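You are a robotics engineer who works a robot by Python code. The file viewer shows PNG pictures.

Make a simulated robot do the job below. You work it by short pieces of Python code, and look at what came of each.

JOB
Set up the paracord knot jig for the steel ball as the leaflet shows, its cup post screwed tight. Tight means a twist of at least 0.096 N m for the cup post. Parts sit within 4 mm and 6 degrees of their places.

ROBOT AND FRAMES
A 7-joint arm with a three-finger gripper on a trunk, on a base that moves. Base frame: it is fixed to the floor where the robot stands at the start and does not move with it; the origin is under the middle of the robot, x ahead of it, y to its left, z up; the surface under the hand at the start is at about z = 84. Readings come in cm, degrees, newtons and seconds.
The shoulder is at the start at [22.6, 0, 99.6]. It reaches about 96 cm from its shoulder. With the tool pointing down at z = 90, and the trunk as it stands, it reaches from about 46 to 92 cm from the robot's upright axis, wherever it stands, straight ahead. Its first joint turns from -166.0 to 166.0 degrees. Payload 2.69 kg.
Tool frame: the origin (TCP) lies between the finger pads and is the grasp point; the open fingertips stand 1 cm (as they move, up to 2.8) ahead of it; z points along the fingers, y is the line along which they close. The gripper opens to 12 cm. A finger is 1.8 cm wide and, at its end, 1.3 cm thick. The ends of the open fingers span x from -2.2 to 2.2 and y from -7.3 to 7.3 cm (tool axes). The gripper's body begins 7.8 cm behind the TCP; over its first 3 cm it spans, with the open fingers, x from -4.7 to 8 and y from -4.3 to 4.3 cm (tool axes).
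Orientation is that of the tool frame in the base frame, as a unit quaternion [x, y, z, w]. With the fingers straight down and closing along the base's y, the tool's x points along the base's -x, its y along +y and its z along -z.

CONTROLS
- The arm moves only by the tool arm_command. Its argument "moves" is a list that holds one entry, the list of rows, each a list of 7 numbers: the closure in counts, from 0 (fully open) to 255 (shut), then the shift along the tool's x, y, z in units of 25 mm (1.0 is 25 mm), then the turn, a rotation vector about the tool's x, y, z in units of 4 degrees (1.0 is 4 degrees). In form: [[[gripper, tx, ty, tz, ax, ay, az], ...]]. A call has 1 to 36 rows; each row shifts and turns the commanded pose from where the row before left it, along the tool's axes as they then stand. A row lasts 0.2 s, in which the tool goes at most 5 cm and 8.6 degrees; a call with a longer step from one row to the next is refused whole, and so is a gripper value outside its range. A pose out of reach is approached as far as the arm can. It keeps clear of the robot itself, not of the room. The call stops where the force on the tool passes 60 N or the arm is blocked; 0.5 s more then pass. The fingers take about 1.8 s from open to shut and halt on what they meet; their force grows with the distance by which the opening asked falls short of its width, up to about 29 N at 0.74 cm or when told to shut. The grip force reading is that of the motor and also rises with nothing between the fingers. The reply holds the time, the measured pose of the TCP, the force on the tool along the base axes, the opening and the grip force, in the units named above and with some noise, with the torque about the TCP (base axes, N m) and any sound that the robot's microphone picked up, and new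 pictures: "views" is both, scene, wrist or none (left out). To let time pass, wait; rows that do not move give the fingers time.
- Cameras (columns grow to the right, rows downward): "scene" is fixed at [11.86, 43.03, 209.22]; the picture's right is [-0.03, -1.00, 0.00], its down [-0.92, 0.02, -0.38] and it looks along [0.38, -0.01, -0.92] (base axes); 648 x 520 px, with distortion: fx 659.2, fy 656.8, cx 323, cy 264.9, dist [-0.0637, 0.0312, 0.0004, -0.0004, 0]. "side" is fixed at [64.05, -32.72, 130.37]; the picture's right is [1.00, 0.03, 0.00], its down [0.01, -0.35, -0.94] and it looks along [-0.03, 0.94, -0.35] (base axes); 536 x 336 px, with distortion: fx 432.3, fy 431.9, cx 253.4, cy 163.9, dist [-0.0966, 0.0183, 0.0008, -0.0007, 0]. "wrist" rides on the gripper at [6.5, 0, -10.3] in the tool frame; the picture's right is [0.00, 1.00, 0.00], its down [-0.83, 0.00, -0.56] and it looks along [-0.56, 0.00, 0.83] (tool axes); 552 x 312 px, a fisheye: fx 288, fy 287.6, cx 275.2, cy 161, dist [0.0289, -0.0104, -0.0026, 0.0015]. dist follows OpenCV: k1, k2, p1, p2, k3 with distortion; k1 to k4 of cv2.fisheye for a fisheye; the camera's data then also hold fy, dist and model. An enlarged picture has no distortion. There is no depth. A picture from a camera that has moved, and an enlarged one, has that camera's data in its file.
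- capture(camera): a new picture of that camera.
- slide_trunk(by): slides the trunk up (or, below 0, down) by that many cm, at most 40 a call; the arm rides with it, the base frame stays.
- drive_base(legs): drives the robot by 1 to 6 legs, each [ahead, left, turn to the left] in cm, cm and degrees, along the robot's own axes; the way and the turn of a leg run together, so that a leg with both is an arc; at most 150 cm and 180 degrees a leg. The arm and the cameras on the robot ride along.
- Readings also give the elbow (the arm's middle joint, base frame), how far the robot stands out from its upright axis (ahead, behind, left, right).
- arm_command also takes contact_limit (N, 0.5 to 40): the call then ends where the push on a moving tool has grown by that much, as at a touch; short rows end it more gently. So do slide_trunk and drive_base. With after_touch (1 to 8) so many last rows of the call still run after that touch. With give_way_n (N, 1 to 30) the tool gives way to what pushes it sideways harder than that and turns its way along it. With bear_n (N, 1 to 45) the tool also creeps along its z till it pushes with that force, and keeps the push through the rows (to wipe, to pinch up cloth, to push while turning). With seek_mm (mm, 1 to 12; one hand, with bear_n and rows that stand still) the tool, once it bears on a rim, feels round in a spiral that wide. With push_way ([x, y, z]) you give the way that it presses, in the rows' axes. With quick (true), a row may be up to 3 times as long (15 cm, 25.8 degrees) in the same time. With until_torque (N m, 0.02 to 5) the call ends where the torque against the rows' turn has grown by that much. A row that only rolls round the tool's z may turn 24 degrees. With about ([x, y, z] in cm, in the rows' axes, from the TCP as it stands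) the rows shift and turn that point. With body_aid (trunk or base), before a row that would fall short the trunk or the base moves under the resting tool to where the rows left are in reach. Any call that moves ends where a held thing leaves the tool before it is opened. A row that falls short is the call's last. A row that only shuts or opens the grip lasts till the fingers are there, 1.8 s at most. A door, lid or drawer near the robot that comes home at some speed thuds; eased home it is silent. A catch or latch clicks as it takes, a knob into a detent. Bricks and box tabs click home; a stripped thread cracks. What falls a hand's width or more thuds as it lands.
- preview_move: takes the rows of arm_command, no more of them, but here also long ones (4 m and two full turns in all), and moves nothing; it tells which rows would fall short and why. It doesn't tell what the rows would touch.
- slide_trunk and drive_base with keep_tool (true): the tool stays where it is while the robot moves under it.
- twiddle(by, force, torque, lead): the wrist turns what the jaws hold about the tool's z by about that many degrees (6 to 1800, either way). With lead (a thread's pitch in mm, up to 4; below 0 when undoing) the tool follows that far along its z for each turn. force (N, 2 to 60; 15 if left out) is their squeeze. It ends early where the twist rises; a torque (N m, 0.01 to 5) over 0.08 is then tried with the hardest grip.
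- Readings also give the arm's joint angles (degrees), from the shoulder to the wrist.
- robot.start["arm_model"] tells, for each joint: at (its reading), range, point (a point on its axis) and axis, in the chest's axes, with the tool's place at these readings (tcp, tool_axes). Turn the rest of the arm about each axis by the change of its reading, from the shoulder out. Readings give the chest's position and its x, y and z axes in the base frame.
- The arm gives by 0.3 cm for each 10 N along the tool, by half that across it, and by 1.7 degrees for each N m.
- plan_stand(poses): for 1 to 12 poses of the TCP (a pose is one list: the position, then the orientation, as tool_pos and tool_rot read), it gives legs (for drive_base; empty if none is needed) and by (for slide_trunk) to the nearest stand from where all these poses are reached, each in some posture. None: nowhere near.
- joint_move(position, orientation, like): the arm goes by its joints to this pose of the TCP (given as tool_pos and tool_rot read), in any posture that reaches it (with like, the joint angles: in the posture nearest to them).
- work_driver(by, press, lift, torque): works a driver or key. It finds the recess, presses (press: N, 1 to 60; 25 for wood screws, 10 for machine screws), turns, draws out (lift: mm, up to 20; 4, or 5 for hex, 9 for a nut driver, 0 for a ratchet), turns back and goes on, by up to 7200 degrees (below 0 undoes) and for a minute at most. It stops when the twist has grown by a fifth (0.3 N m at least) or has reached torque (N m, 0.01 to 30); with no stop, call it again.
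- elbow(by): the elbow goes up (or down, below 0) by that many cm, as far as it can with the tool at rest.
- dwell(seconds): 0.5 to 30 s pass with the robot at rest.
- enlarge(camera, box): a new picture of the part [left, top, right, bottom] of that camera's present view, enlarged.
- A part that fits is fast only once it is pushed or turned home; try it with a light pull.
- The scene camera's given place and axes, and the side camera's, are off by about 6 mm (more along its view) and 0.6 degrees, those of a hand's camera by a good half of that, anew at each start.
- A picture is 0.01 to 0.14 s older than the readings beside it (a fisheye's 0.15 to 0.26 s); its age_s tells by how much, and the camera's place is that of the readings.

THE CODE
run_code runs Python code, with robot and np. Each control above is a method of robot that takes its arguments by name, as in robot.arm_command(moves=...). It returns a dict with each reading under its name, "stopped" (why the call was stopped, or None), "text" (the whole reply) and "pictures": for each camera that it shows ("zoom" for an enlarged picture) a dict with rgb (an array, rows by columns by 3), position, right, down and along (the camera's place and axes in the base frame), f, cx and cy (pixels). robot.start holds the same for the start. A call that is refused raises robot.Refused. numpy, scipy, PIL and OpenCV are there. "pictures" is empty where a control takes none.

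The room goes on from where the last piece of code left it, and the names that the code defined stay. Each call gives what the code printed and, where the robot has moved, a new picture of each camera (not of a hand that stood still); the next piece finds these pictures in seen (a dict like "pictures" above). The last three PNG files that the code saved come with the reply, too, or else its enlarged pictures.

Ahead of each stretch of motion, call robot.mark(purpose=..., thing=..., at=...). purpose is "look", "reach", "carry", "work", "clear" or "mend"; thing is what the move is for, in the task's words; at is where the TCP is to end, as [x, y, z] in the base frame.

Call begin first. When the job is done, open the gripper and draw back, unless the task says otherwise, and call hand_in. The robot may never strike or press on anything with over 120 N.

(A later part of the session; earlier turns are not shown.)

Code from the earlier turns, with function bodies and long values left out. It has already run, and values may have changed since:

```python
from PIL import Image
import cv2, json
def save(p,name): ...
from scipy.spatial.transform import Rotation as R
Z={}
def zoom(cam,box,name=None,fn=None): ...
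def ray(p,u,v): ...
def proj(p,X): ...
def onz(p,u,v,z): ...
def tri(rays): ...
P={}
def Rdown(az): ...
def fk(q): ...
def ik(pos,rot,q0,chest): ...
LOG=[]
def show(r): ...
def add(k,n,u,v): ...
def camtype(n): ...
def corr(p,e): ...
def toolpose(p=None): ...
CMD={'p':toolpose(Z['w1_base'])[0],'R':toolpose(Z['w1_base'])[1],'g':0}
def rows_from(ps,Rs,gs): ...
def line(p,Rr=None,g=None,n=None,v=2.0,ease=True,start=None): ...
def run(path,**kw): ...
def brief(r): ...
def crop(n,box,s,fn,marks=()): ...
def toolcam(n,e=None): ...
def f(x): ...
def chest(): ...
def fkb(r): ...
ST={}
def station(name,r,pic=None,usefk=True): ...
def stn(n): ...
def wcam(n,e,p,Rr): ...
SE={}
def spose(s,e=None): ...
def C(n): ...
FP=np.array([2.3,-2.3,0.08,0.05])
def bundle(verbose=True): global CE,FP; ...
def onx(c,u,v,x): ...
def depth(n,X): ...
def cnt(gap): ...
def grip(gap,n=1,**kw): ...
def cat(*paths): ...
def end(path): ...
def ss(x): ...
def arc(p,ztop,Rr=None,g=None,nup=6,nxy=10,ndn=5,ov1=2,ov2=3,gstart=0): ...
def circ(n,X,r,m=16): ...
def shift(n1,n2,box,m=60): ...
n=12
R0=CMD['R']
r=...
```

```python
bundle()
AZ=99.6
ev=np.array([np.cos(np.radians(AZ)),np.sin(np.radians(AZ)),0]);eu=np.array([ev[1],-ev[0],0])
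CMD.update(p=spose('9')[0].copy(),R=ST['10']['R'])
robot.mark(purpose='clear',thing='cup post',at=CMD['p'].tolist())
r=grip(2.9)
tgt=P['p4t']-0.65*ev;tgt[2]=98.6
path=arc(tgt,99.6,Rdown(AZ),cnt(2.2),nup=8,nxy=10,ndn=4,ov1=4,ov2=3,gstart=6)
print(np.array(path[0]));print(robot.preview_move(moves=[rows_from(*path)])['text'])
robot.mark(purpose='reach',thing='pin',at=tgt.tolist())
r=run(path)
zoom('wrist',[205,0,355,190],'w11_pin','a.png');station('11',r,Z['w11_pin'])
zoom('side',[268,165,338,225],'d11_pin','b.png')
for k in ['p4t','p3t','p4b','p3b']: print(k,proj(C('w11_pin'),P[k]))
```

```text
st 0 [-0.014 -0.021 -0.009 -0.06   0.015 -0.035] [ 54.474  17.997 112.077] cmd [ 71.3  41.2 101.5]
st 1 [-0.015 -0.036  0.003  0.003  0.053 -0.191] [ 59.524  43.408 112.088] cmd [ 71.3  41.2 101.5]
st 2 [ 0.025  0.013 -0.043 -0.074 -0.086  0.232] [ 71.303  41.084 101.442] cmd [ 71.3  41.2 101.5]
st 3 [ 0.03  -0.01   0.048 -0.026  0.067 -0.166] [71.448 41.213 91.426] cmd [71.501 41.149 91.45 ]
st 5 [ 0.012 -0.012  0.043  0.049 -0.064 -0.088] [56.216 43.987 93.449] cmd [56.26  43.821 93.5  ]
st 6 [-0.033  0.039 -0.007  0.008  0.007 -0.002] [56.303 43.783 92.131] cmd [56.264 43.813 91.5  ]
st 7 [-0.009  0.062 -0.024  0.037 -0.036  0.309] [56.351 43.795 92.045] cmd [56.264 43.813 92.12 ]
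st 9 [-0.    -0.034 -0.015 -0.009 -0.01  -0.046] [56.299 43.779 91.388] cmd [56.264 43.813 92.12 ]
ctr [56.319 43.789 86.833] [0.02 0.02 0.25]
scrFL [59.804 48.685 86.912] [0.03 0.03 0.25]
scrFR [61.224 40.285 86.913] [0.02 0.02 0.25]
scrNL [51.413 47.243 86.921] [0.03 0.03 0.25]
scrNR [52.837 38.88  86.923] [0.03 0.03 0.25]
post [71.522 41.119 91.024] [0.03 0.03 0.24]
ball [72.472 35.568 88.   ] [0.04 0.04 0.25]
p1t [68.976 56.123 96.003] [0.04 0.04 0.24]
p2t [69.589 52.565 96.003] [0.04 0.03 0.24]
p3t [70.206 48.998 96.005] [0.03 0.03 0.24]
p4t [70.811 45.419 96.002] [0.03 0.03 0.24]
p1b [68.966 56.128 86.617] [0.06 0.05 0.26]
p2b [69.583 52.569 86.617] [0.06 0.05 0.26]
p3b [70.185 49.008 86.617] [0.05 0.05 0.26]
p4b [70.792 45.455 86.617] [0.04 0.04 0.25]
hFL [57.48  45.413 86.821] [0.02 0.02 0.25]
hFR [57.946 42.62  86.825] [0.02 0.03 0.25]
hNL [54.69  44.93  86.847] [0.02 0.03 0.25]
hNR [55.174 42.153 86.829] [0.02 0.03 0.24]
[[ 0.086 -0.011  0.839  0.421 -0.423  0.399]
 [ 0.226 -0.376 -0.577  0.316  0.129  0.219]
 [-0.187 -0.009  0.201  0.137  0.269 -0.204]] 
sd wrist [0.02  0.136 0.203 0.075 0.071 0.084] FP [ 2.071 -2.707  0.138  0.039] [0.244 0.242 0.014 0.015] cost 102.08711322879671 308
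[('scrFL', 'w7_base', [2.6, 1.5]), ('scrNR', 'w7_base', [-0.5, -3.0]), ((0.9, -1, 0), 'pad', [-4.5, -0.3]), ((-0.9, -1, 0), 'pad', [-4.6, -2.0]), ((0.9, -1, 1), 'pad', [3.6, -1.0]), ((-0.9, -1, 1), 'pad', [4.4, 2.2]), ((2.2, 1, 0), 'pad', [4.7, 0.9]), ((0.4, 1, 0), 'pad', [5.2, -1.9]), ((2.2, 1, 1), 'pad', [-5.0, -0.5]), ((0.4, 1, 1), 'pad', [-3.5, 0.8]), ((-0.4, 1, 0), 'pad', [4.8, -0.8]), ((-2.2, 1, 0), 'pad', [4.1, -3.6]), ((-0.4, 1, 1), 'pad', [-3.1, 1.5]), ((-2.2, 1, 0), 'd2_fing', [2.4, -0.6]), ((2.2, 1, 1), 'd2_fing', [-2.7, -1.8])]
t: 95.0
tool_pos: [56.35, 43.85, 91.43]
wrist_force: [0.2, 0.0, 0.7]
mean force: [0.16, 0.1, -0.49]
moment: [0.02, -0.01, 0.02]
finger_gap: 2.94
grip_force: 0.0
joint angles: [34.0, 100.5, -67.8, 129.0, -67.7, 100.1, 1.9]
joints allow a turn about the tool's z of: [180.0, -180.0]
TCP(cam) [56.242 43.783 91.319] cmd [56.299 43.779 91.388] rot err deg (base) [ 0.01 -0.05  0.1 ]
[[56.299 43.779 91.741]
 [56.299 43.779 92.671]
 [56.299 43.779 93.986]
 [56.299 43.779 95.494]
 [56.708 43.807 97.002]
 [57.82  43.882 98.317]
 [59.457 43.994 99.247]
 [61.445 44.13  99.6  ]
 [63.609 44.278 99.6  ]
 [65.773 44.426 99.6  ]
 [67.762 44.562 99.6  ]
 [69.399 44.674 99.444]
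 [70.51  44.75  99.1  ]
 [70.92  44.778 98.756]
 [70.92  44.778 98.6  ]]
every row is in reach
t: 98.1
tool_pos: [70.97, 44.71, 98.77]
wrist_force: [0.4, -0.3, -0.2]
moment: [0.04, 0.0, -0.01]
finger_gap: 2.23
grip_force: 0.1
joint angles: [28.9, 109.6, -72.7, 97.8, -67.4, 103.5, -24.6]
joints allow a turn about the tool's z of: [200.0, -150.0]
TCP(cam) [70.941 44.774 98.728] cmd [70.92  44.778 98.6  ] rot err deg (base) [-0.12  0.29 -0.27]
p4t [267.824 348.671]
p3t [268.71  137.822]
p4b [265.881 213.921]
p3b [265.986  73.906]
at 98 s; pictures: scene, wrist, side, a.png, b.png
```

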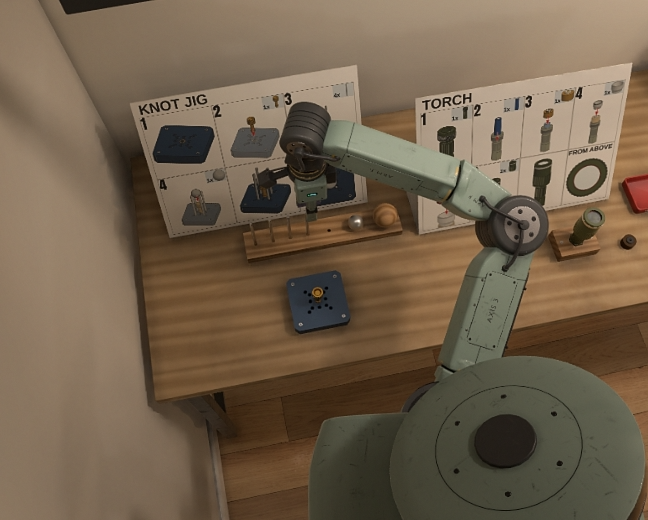

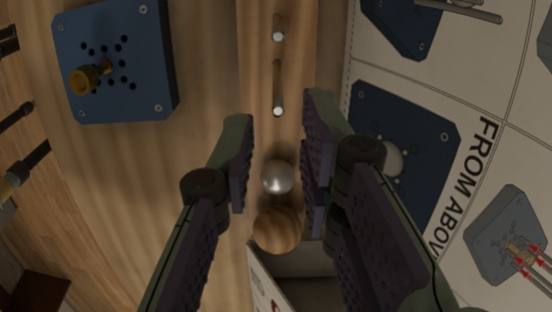

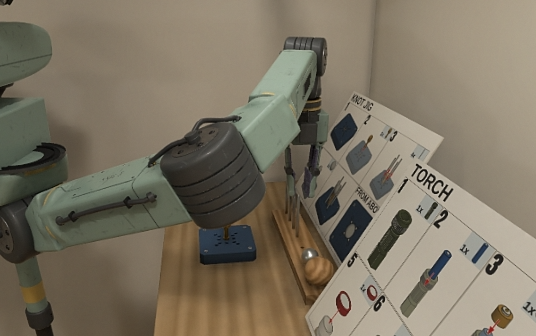

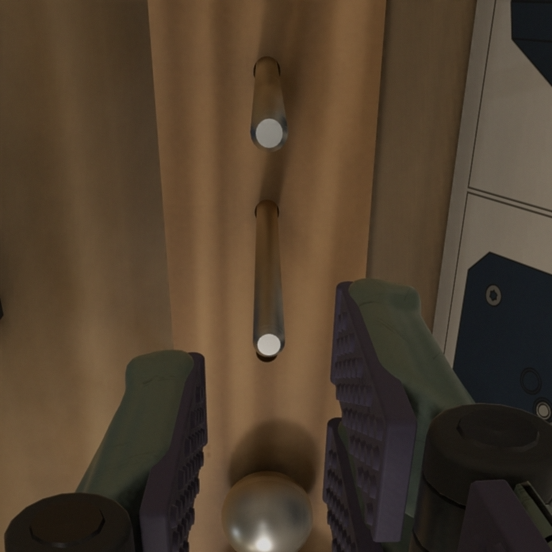

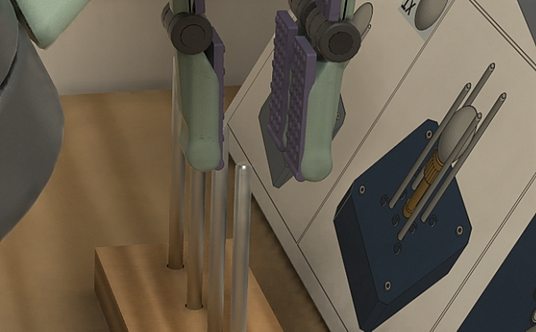

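```python
for k,u,v in [('p4t',268.7,345),('p3t',269.5,133),('ball',267,516),('p4b',266.7,211),('p3b',266.7,70)]: add(k,'w11_pin',u,v)
add('p4t','d11_pin',243.3,166.3)
import io,contextlib
def qb():
    with contextlib.redirect_stdout(io.StringIO()): bundle()
qb()
def intool(s,X): p,Rr=spose(s);return Rr.inv().apply(X-p)
print('pin in tool',intool('11',P['p4t']),intool('11',P['p4b']),SE['11'],FP)
CMD['p']=spose('11')[0].copy()
Rm=spose('11')[1];print('rot err',np.degrees((Rm*CMD['R'].inv()).as_rotvec()))
CMD['R']=Rm
tgt=P['p4t']-0.65*ev;tgt[2]=95.7
robot.mark(purpose='reach',thing='pin',at=tgt.tolist())
r=run(line(tgt,Rdown(AZ),cnt(1.7),n=5))
zoom('wrist',[225,50,335,200],'w12_pin','a.png');station('12',r,Z['w12_pin'])
zoom('side',[268,175,338,235],'d12_pin','b.png')
zoom('scene',[280,190,340,245],'s12_pin','c.png')
for k in ['p4t','p3t','p4b']: print(k,proj(C('w12_pin'),P[k]))
```

```text
pin in tool [0.729 0.011 2.759] [ 0.783  0.047 12.145] [-0.002 -0.053  0.005 -0.016  0.005 -0.009] [ 2.084 -2.691  0.137  0.039]
rot err [-0.128  0.27  -0.401]
t: 99.4
tool_pos: [70.93, 44.73, 95.7]
wrist_force: [-0.5, -0.6, -0.5]
moment: [0.02, -0.02, -0.01]
finger_gap: 1.7
grip_force: 0.0
joint angles: [29.5, 107.4, -74.8, 100.9, -70.0, 100.9, -24.1]
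joints allow a turn about the tool's z of: [200.0, -150.0]
TCP(cam) [70.977 44.717 95.572] cmd [70.921 44.788 95.7  ] rot err deg (base) [-0.06 -0.24  0.36]
p4t [267.978 355.733]
p3t [273.81   15.878]
p4b [259.664 102.015]
at 99 s; pictures: scene, wrist, side, a.png, b.png, c.png
```

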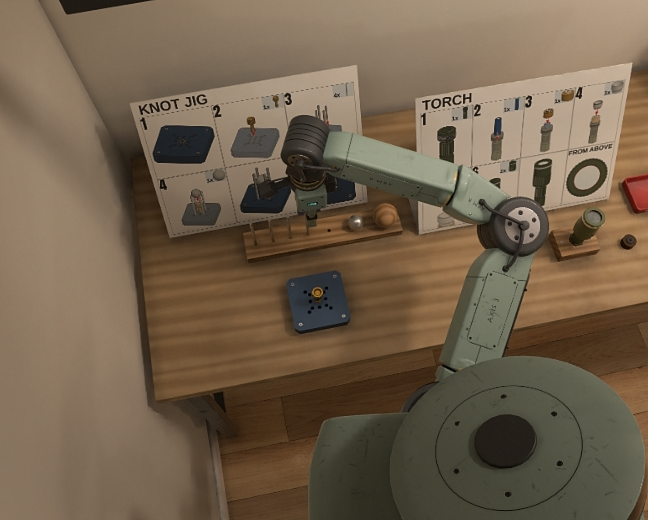

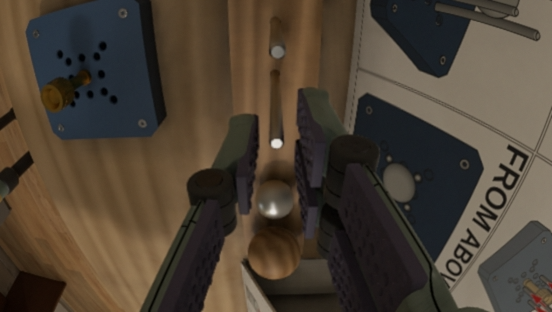

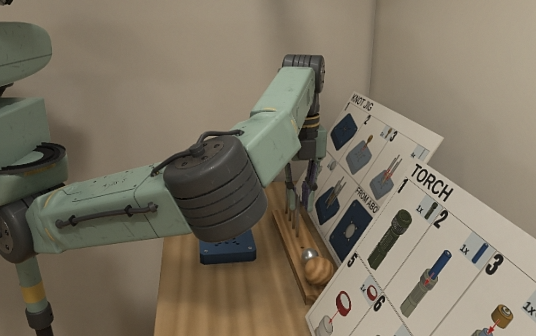

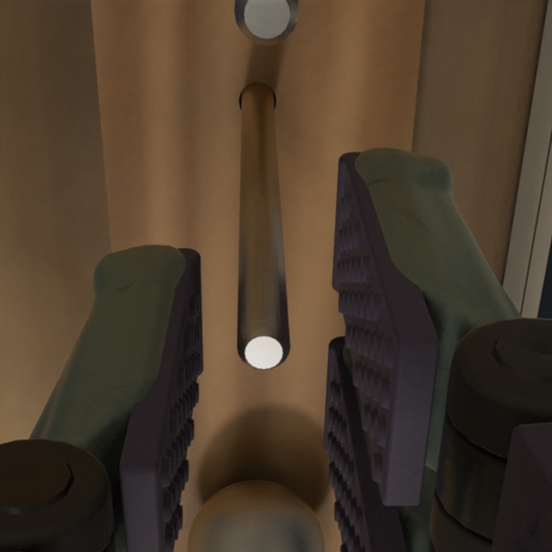

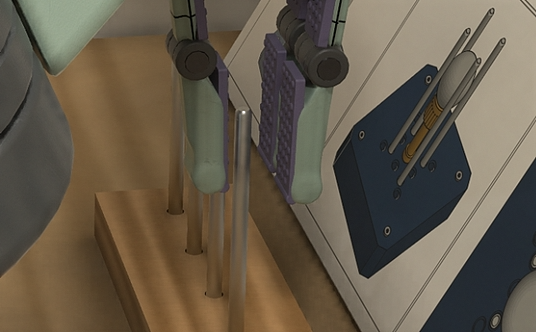

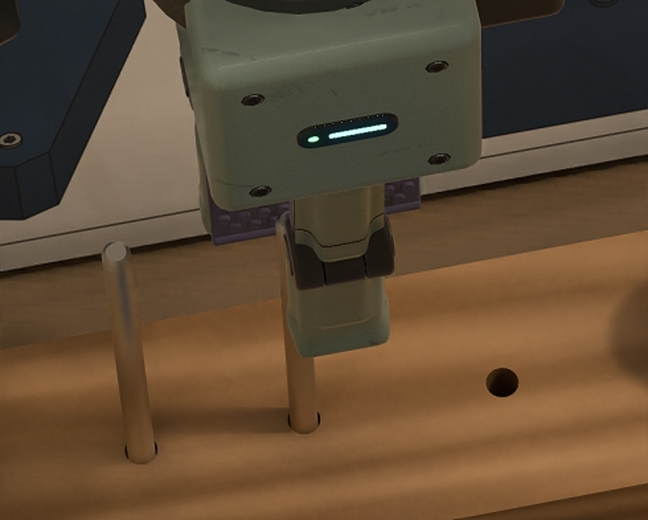

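```python
for k,u,v in [('p4t',263.7,352.5),('p3t',267,15),('p4b',257.5,101)]: add(k,'w12_pin',u,v)
add('p3t','s12_pin',116.3,252)
qb()
print('pin in tool',intool('12',P['p4t']),intool('12',P['p4b']),SE['12'],FP,spose('12')[0],fkb(LOG[-1])[0])
p,Rr=spose('12')
pts=[[x,y,z] for x in(-.9,.9) for y in (-.85,-2.15) for z in (2.03,)]+[[x,.85,2.03] for x in (-2.2,-.4,.4,2.2)]
crop('s12_pin',(190,160,450,400),4,'a.png',[proj(C('s12_pin'),p+Rr.apply(q)) for q in pts]+[proj(C('s12_pin'),P['p4t'])])
crop('w12_pin',(80,120,470,480),2.5,'b.png',[proj(C('w12_pin'),p+Rr.apply(q)) for q in pts]+[proj(C('w12_pin'),P['p4t'])])
crop('d12_pin',(170,80,340,220),5,'c.png',[proj(C('d12_pin'),p+Rr.apply(q)) for q in pts]+[proj(C('d12_pin'),P['p4t'])])
```

```text
pin in tool [ 0.682 -0.068 -0.301] [ 0.737 -0.128  9.079] [ 0.044 -0.     0.028 -0.005  0.004 -0.017] [ 2.095 -2.681  0.139  0.038] [70.993 44.773 95.657] [70.938 44.874 95.616]
at 99 s; pictures: a.png, b.png, c.png
```

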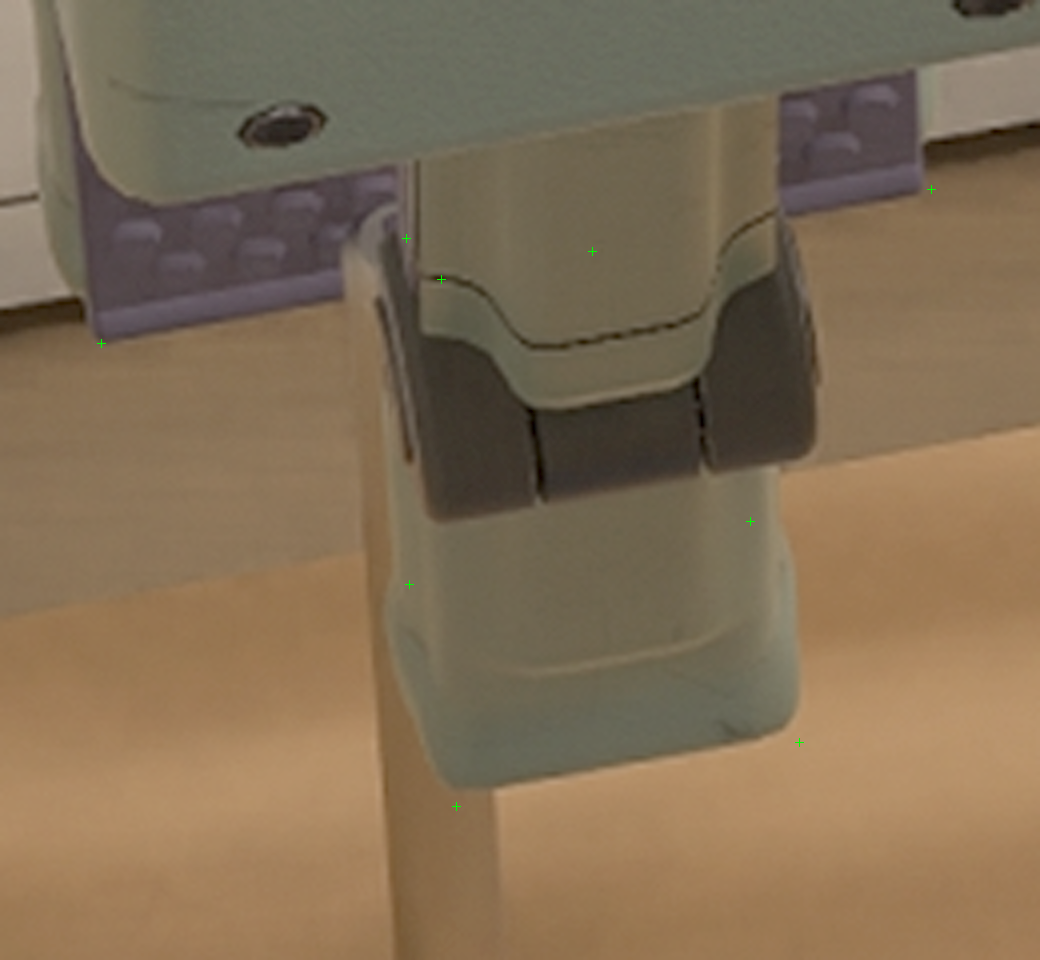

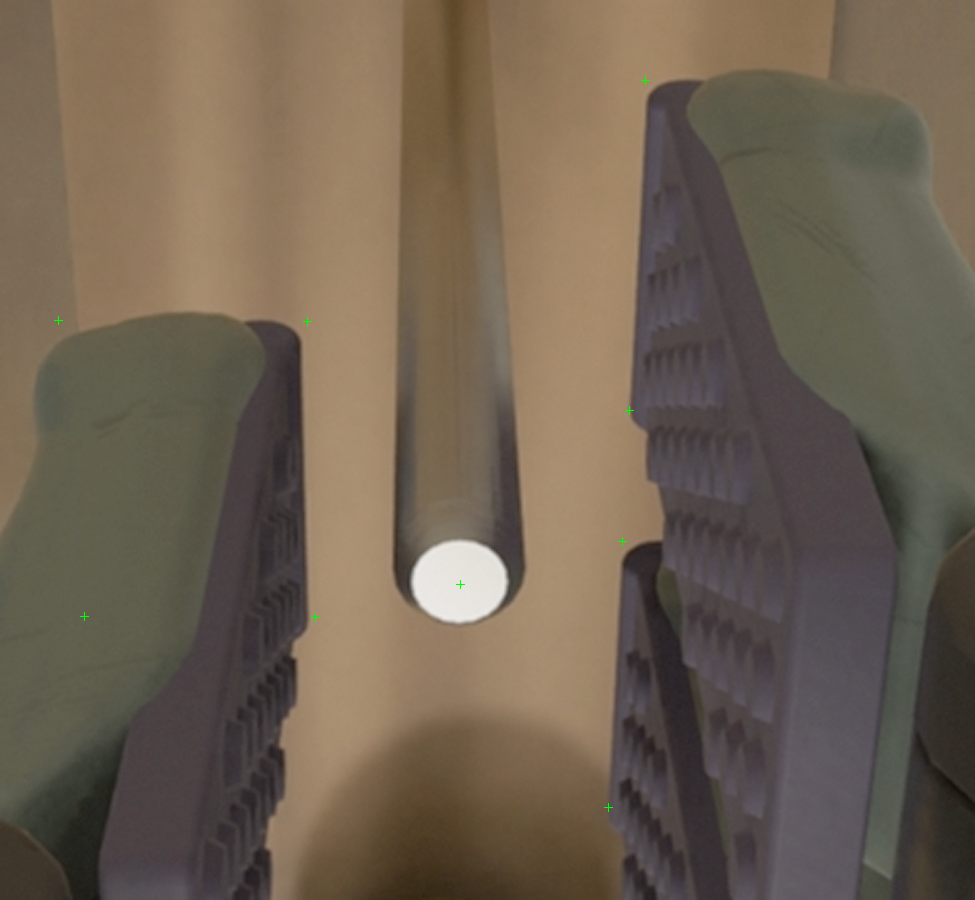

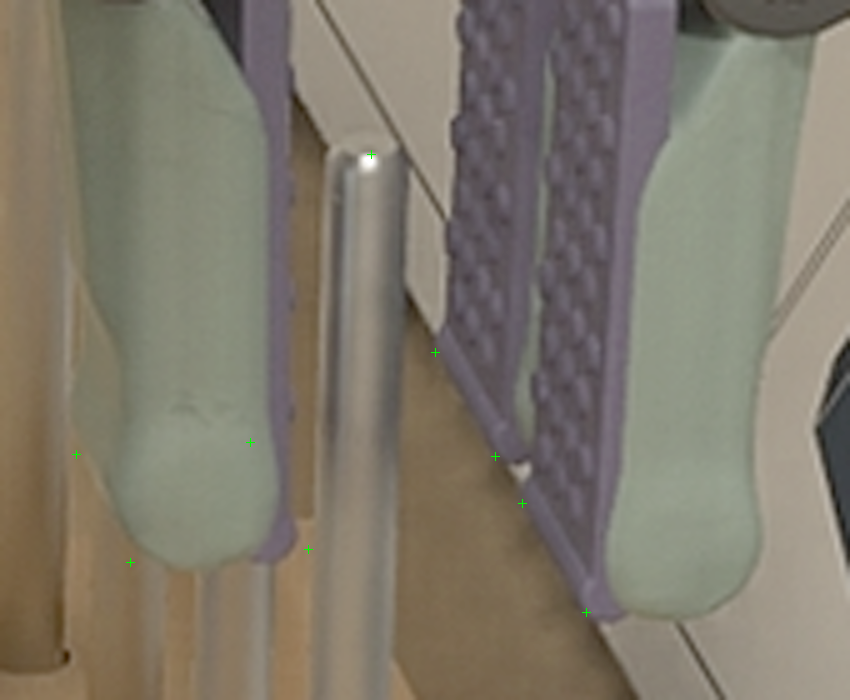

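```python
CMD['R']=R.from_rotvec(np.radians([0.03,-0.25,0.35]))*Rdown(AZ)
CMD['p']=spose('12')[0].copy()
tgt=P['p4t']-0.65*ev;tgt[2]=95.66
robot.mark(purpose='reach',thing='pin',at=tgt.tolist())
r=run(([tgt,tgt],[Rdown(AZ)]*2,[cnt(1.3),cnt(0.05)]))
zoom('wrist',[225,50,335,200],'w13_pin','a.png');station('13',r,Z['w13_pin'])
zoom('side',[268,175,338,235],'d13_pin','b.png')
```

```text
t: 100.3
tool_pos: [70.87, 44.87, 95.61]
wrist_force: [0.8, -0.3, 0.0]
moment: [0.03, 0.01, -0.01]
finger_gap: 0.6
grip_force: 28.0
joint angles: [29.6, 107.4, -74.7, 101.2, -69.9, 100.9, -24.0]
joints allow a turn about the tool's z of: [200.0, -150.0]
TCP(cam) [70.803 44.854 95.528] cmd [70.916 44.793 95.66 ] rot err deg (base) [-0.01 -0.34  0.25]
at 100 s; pictures: scene, wrist, side, a.png, b.png
```

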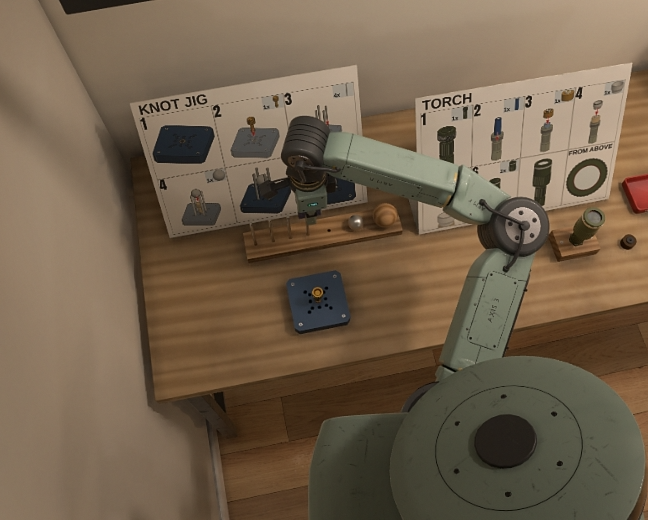

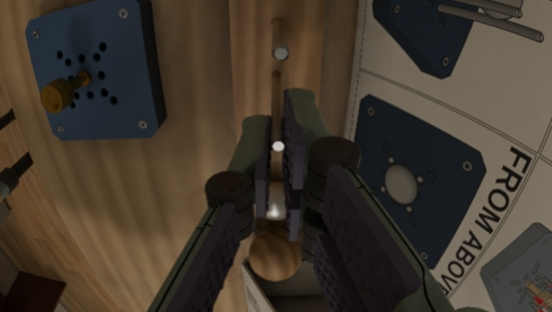

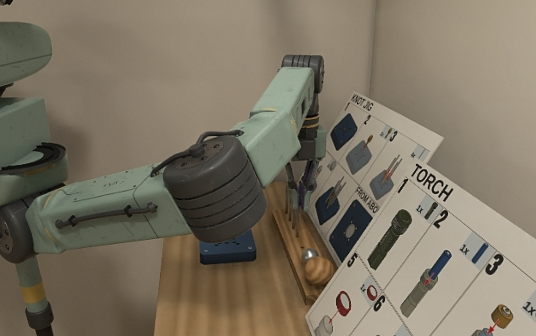

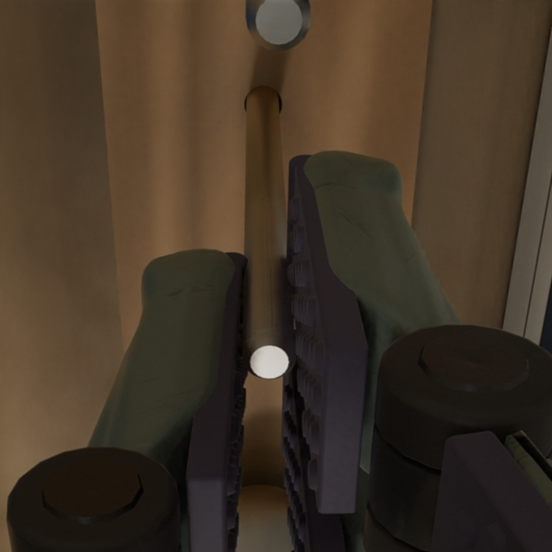

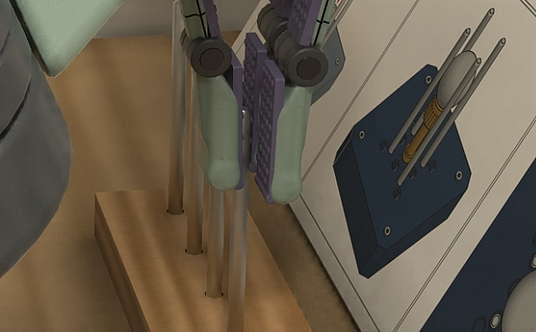

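```python
def arc2(p,ztop,ctrl=(),Rr=None,g=None,nup=6,nxy=12,ndn=4,ov1=2,ov2=3,gstart=0):
    p=np.array(p,float);p0=CMD['p'];ps,Rs,gs=arc(p,ztop,Rr,g,nup,nxy,ndn,ov1,ov2,gstart)
    for i in range(len(ps)):
        s=float(ss((i+1-(nup-ov1))/nxy));q=[p0[:2]]+[np.array(c)[:2] for c in ctrl]+[p[:2]]
        while len(q)>1: q=[a+(b-a)*s for a,b in zip(q,q[1:])]
        ps[i][:2]=q[0]
    return ps,Rs,gs
def J(u,v): return P['ctr']+u*eu+v*ev
def report(path,off):
    ps=np.array([CMD['p']]+list(path[0]))+off;t=np.linspace(0,len(ps)-1,400);f=np.c_[[np.interp(t,np.arange(len(ps)),ps[:,k]) for k in range(3)]].T-P['ctr']
    print(np.c_[(ps-P['ctr'])@eu,(ps-P['ctr'])@ev,ps[:,2]].round(2).tolist());print('min dist to post axis',np.hypot(f[:,0],f[:,1]).min())
for k,u,v in [('p3t',279,20.5),('p4b',263,104.5)]: add(k,'w13_pin',u,v)
qb();CMD['p']=spose('13')[0].copy();print(CMD['p'],intool('13',onz(C('w13_pin'),269.3,361.3,P['p4t'][2])),intool('13',P['p4b']))
off=0.65*ev-0.06*eu
tgt=P['hNL']-off;tgt[2]=98.3
path=arc2(tgt,99.5,[J(4,3.2)-off,J(-2.0,4.2)-off],nup=7,nxy=13)
report(path,off);print(robot.preview_move(moves=[rows_from(*path)])['text'])
```

```text
[70.866 44.805 95.59 ] [ 0.613 -0.003 -0.36 ] [ 0.69  -0.022  9.021]
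[[14.46, -0.78, 95.59], [14.46, -0.78, 95.81], [14.46, -0.78, 96.37], [14.46, -0.78, 97.13], [14.46, -0.78, 97.96], [14.46, -0.78, 98.72], [13.94, -0.58, 99.28], [12.52, -0.05, 99.5], [10.47, 0.67, 99.5], [8.08, 1.45, 99.5], [5.64, 2.16, 99.5], [3.38, 2.68, 99.5], [1.49, 2.96, 99.5], [0.08, 2.96, 99.5], [-0.83, 2.72, 99.5], [-1.3, 2.33, 99.5], [-1.45, 1.88, 99.31], [-1.44, 1.53, 98.9], [-1.42, 1.39, 98.49], [-1.42, 1.39, 98.3]]
min dist to post axis 1.9882542932070144
every row is in reach
at 100 s; pictures: scene, wrist, side
```

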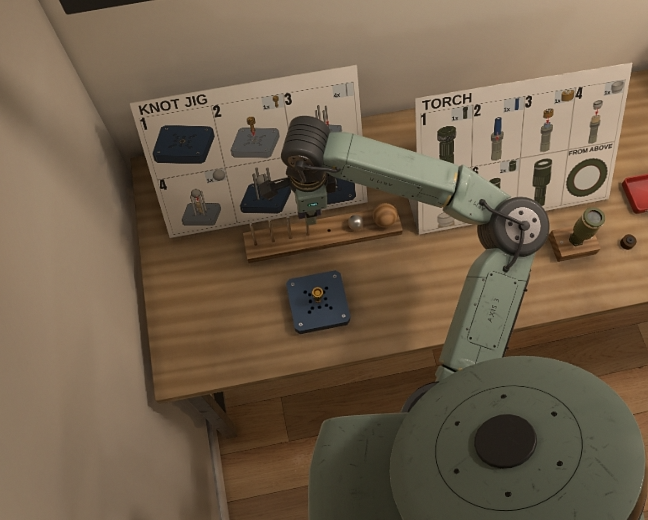

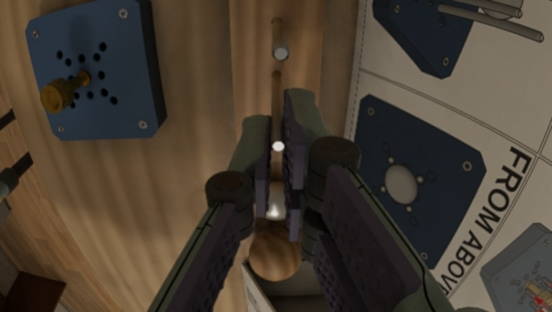

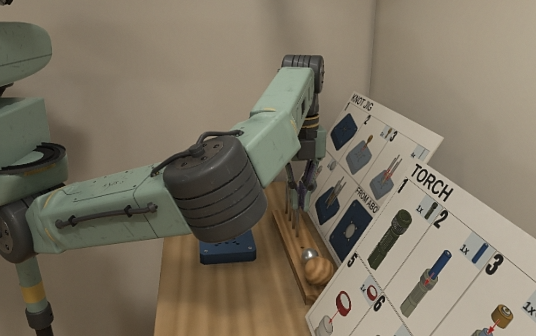

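```python
up=CMD['p']+[0,0,3.3]
robot.mark(purpose='carry',thing='pin',at=tgt.tolist())
r=run(line(up,n=7))
zoom('wrist',[225,50,335,200],'w14_pin','a.png');station('14',r,Z['w14_pin'])
zoom('side',[268,185,338,235],'d14_pin','b.png')
zoom('scene',[280,200,330,245],'s14_pin','c.png')
print(ST['14']['p'],fkb(r)[0])
```

```text
t: 102.1
tool_pos: [70.78, 44.8, 98.96]
wrist_force: [-0.9, -0.1, 0.5]
moment: [-0.01, 0.01, 0.01]
finger_gap: 0.6
grip_force: 27.5
joint angles: [28.9, 109.9, -72.4, 98.1, -67.5, 103.5, -24.9]
joints allow a turn about the tool's z of: [200.0, -150.0]
TCP(cam) [70.81  44.83  98.856] cmd [70.866 44.805 98.89 ] rot err deg (base) [-0.1  -0.26  0.36]
[70.781 44.847 98.921] [70.752 44.911 98.945]
at 102 s; pictures: scene, wrist, side, a.png, b.png, c.png
```

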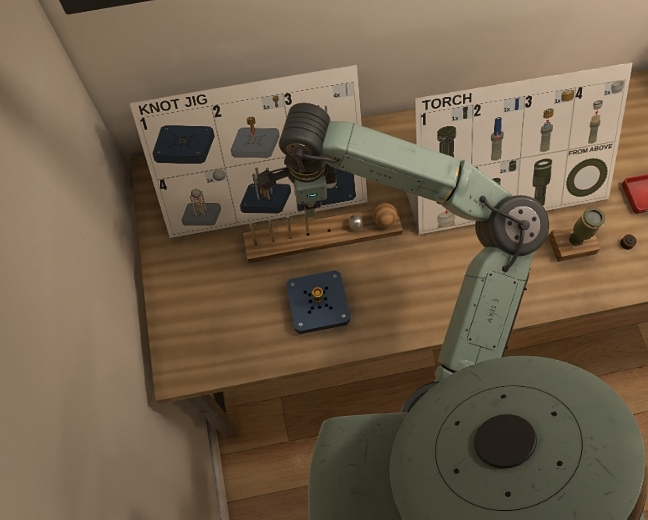

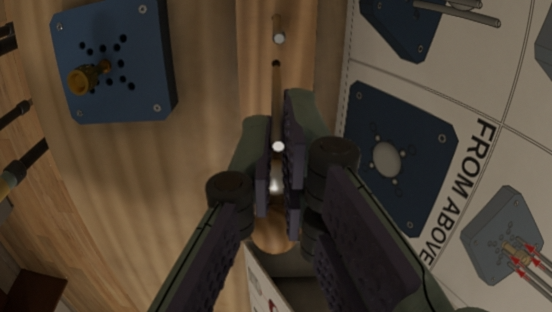

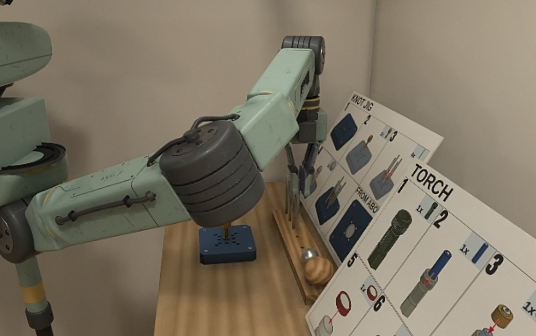

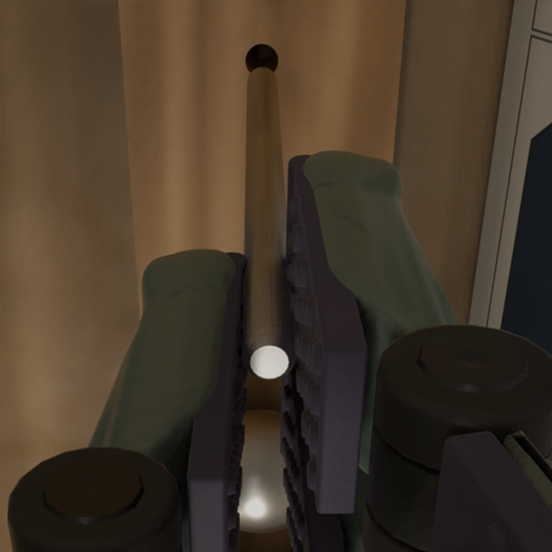

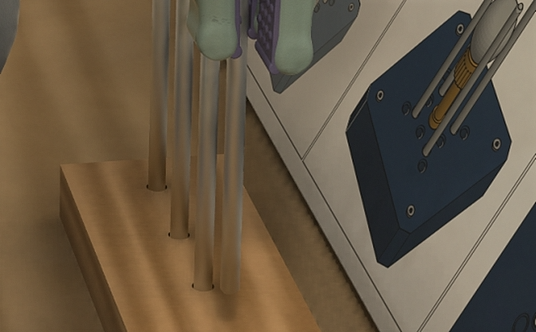

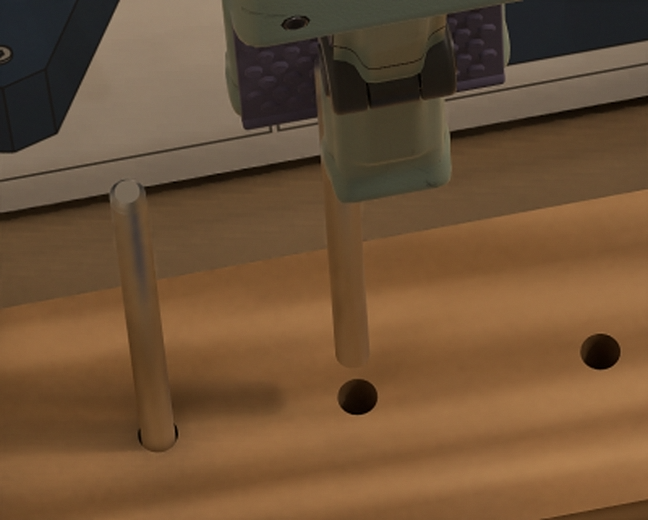

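```python
add('p4b','w14_pin',262,59.5);add('p4b','s14_pin',357.5,396.5);add('p3t','s14_pin',127.5,191.5)
qb()
tip,e=tri([ray(C('w14_pin'),262.3,83),ray(C('d14_pin'),229.5,291.5),ray(C('s14_pin'),352.5,354)]);print(tip,e,intool('14',tip),spose('14')[0])
CMD['p']=spose('14')[0].copy()
off=tip-CMD['p'];print(off)
assert abs(off[2]+10.5)<0.7
tgt=P['hNL']+[0,0,0.6]-off
path=arc2(tgt,99.0,[J(4,3.2)-off,J(-2.0,4.2)-off],nup=2,ov1=2,nxy=13)
report(path,off)
robot.mark(purpose='carry',thing='pin',at=tgt.tolist())
r=run(path)
def look(s,r):
    zoom('wrist',[245,40,325,115],f'w{s}_tip','a.png');station(s,r,Z[f'w{s}_tip'])
    zoom('wrist',[180,0,400,170],f'w{s}_base')
    zoom('side',[207,220,247,247],f'd{s}_z','b.png')
    zoom('scene',[298,280,340,316],f's{s}_z','c.png')
    print(ST[s]['p'],fkb(r)[0])
look('15',r)
```

```text
[70.756 45.482 88.313] [np.float64(0.02017690012770129), np.float64(0.011834584339416357), np.float64(0.02593497416538904)] [ 0.665 -0.007 10.607] [70.811 44.841 98.922]
[ -0.055   0.64  -10.608]
[[14.53, -0.74, 88.31], [14.0, -0.55, 88.35], [12.57, -0.03, 88.39], [10.51, 0.69, 88.39], [8.11, 1.47, 88.39], [5.66, 2.17, 88.39], [3.39, 2.69, 88.39], [1.5, 2.96, 88.39], [0.08, 2.96, 88.39], [-0.83, 2.72, 88.39], [-1.3, 2.33, 88.39], [-1.45, 1.88, 88.24], [-1.44, 1.53, 87.9], [-1.42, 1.39, 87.56], [-1.42, 1.39, 87.41]]
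min dist to post axis 1.9880075126284489
t: 105.3
tool_pos: [54.71, 44.32, 97.99]
wrist_force: [0.0, 0.1, -0.5]
moment: [0.02, 0.0, 0.02]
finger_gap: 0.6
grip_force: 28.0
joint angles: [35.4, 111.7, -62.4, 124.5, -56.2, 98.5, -2.7]
joints allow a turn about the tool's z of: [180.0, -180.0]
TCP(cam) [54.807 44.227 97.839] cmd [54.732 44.29  98.014] rot err deg (base) [-0.17  0.    0.3 ]
[54.749 44.315 97.925] [54.729 44.398 97.947]
at 105 s; pictures: scene, wrist, side, a.png, b.png, c.png
```

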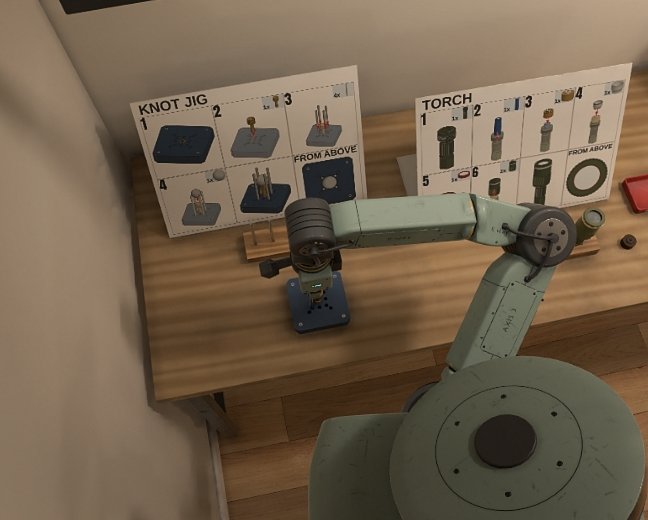

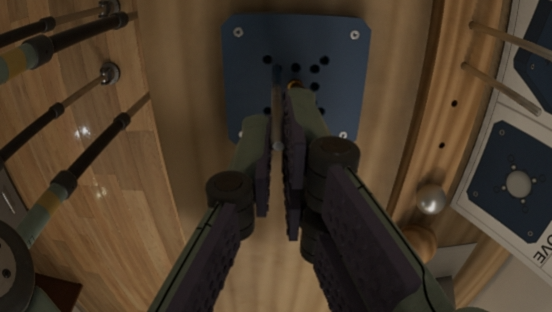

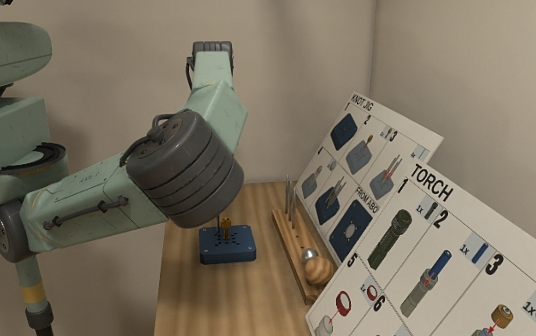

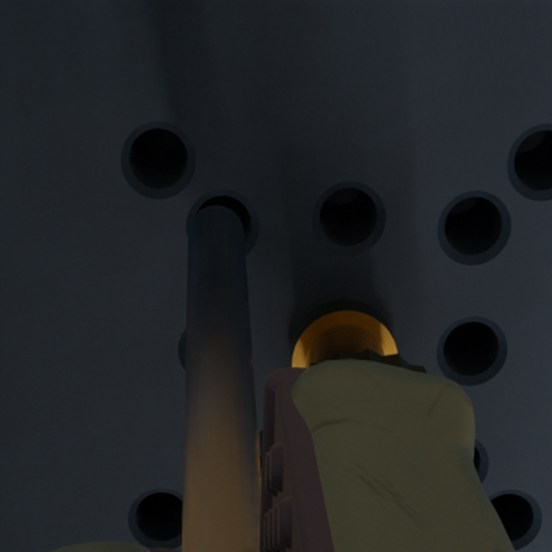

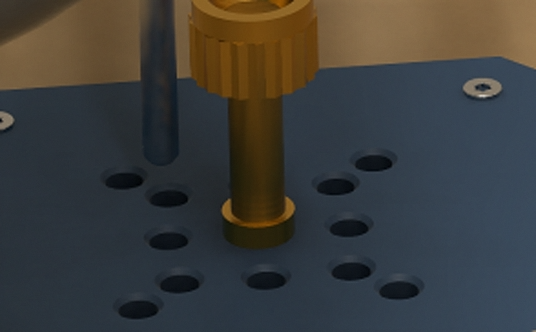

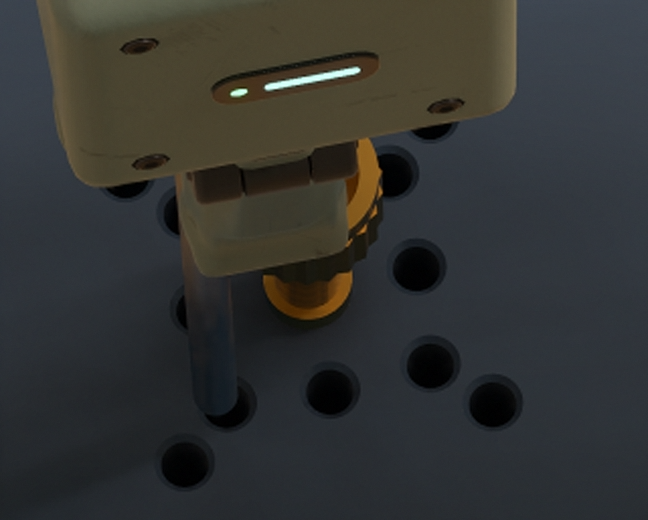

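```python
def reltip(h,items):
    rays=[]
    for n,t,ref,refX in items:
        c=C(n);d=proj(c,P[refX])-np.array(ref,float);rays.append(ray(c,*(np.array(t)+d)));print(n,'resid',d.round(1))
    X,e=tri(rays);print('tip-hole',X-P[h],'uv',(X-P[h])@eu,(X-P[h])@ev,np.round(e,3))
    for (n,t,ref,refX),fn in zip(items,['a.png','b.png','c.png']):
        d=proj(C(n),P[refX])-np.array(ref,float);l,tp=int(max(0,t[0]-70)),int(max(0,t[1]-70))
        crop(n,(l,tp,l+140,tp+140),5,fn,[q-d for q in circ(n,X+[0,0,.1],.3,8)+circ(n,X,.22,8)+circ(n,P[h],.4,12)])
    return X
X=reltip('hNL',[('w15_tip',(216.5,228),(223,227.5),'hNL'),('d15_z',(161,159),(169,194.5),'hNL'),('s15_z',(215.5,398),(227.5,404),'hNL')])
```

```text
w15_tip resid [ 0.3 -5. ]
d15_z resid [-0.5 -0.2]
s15_z resid [-0.8 -1.4]
tip-hole [-0.117  0.145  0.597] uv -0.09155328794469145 0.16231477973223804 [0.016 0.015 0.005]
at 105 s; pictures: a.png, b.png, c.png
```

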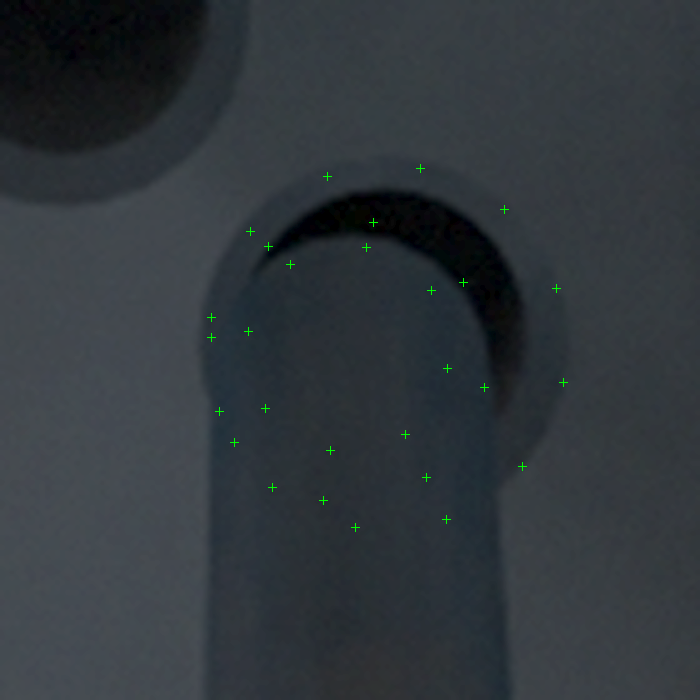

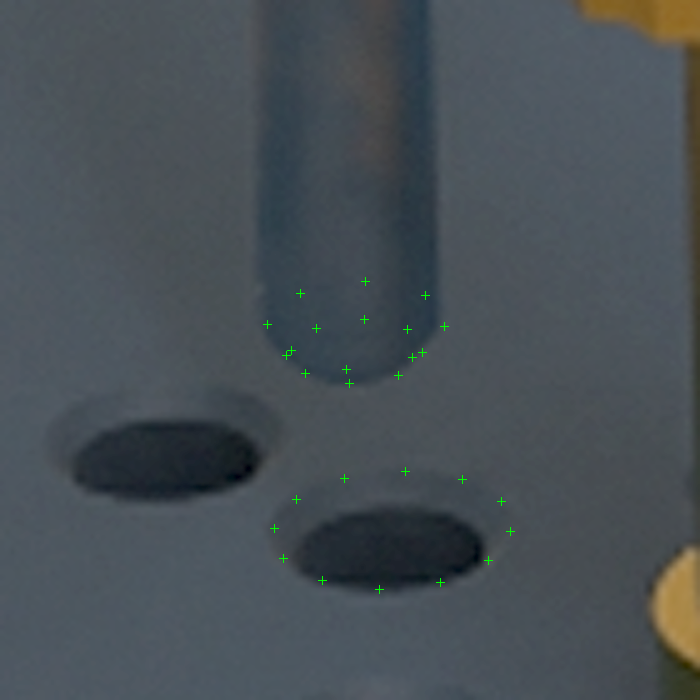

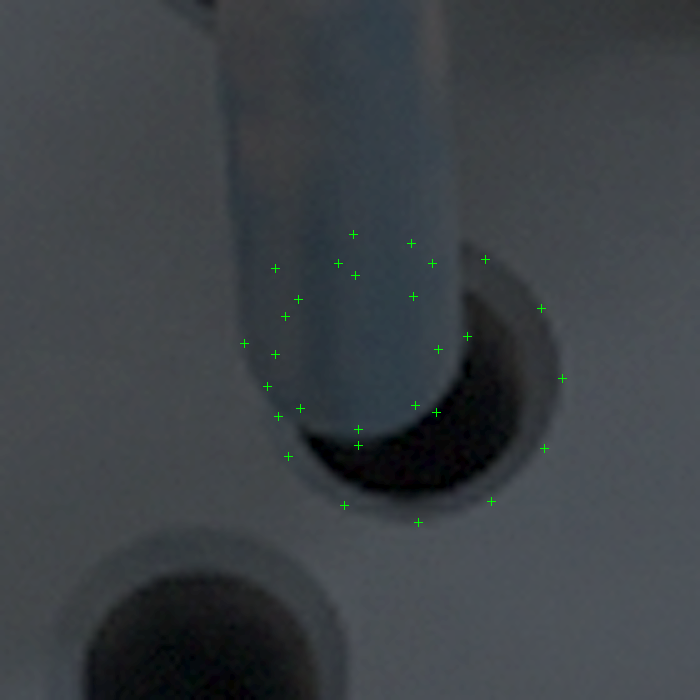

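```python
def insert(d,lim=6,depth=2.3):
    p0=CMD['p'].copy();zr=p0[2]-d[2]
    a=line(np.r_[p0[:2]-d[:2],zr+0.25],n=2,ease=False)
    a[0][0][:2]=p0[:2]-0.8*d[:2]
    b=line(np.r_[p0[:2]-d[:2],zr-depth],n=int(np.ceil((depth+.25)/0.17)),ease=False,start=end(a))
    robot.mark(purpose='carry',thing='pin',at=np.r_[p0[:2]-d[:2],zr-1.6].tolist())
    z0=fkb(LOG[-1])[0][2]
    r=run(cat(a,b),contact_limit=lim)
    dz=fkb(r)[0][2]-z0;CMD['p'][2]=p0[2]+dz;print('depth',-dz-d[2]);return r
r=insert(np.array([-0.12,0.145,0.61]))
look('16',r)
zoom('wrist',[225,50,335,200],'w16_pin','a.png')
```

```text
t: 109.3
tool_pos: [54.93, 44.08, 95.61]
wrist_force: [-0.5, 0.0, 0.9]
moment: [0.02, -0.03, -0.01]
finger_gap: 0.6
grip_force: 28.0
joint angles: [35.9, 110.1, -64.9, 127.0, -58.8, 96.5, -2.4]
joints allow a turn about the tool's z of: [180.0, -180.0]
stopped in row 17: the force on the tool changed by as much as was asked; the commanded pose now lies on the row's line, as far along as the tool got
TCP(cam) [54.893 44.122 95.549] cmd [54.852 44.145 95.104] rot err deg (base) [-0.08  0.02  0.29]
depth 1.7900368990178772
[54.887 44.134 95.569] [54.838 44.199 95.547]
at 109 s; pictures: scene, wrist, side, b.png, c.png, a.png
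```

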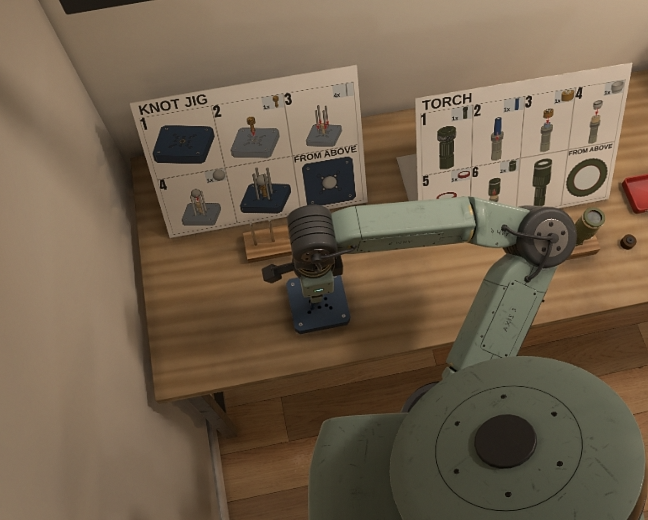

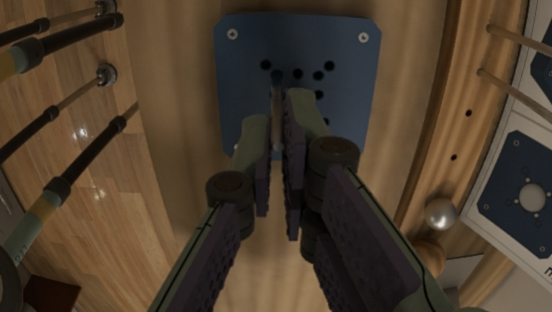

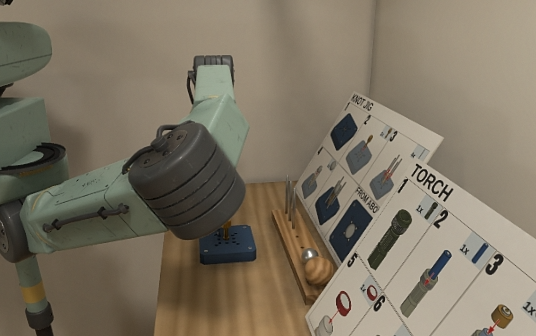

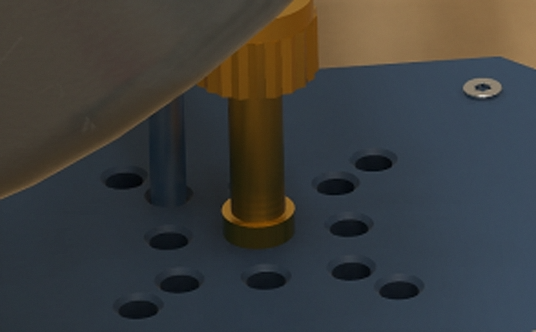

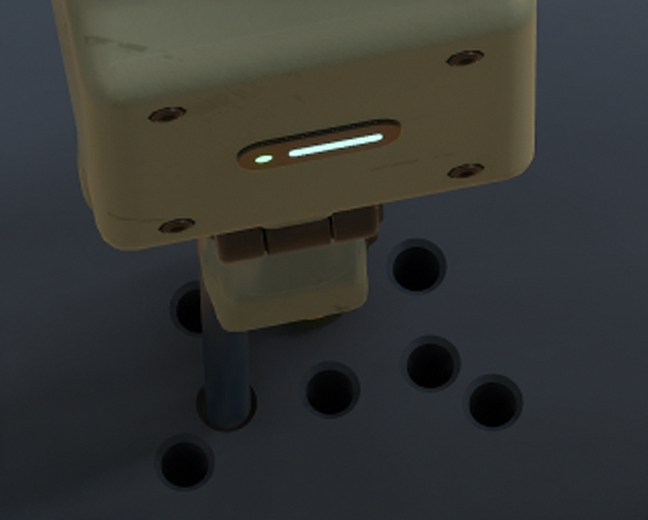

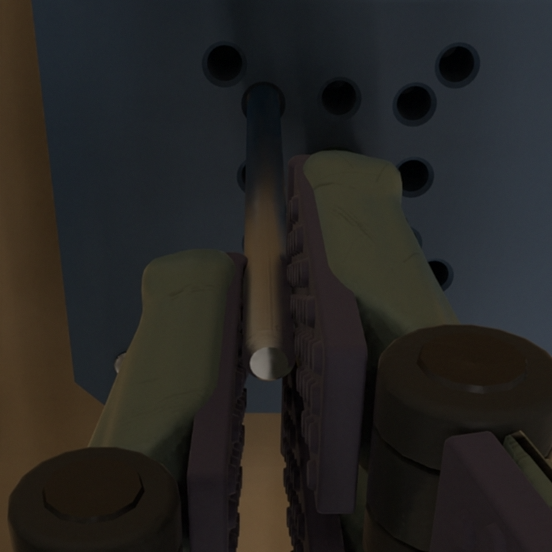

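```python
def cropg(n,box,s,fn,marks=(),gain=4):
    l,t,r_,b=box;c=cv2.GaussianBlur(Z[n]['rgb'].astype(np.float32),(0,0),0.8)[t:b,l:r_];c=cv2.resize(c,None,fx=s,fy=s,interpolation=cv2.INTER_CUBIC)
    c=np.clip(c*gain,0,255).astype(np.uint8)
    for u,v in marks: cv2.circle(c,(int(round((u-l+.5)*s-.5)),int(round((v-t+.5)*s-.5))),1,(0,255,0),-1)
    Image.fromarray(c).save(fn)
H=onz(C('w9_post'),405.5,84,P['ctr'][2])
cropg('w9_post',(365,30,445,120),8,'a.png',circ('w9_post',H,.41,24)+circ('w9_post',H-[0,0,1.8],.33,24),8)
H=onz(C('w1_base'),199.7,126.5,P['ctr'][2])
cropg('w1_base',(140,70,225,150),8,'b.png',circ('w1_base',H,.41,24)+circ('w1_base',H-[0,0,1.8],.33,24),8)
a=onz(C('d_base'),123,227,P['ctr'][2]);print([ (t,proj(C('d_base'),a-[0,0,t]).round(1)) for t in (2.0,2.2,2.4)])
```

```text
[(2.0, array([125.7, 282.1])), (2.2, array([125.9, 287.5])), (2.4, array([126.2, 293. ]))]
at 109 s; pictures: a.png, b.png
```

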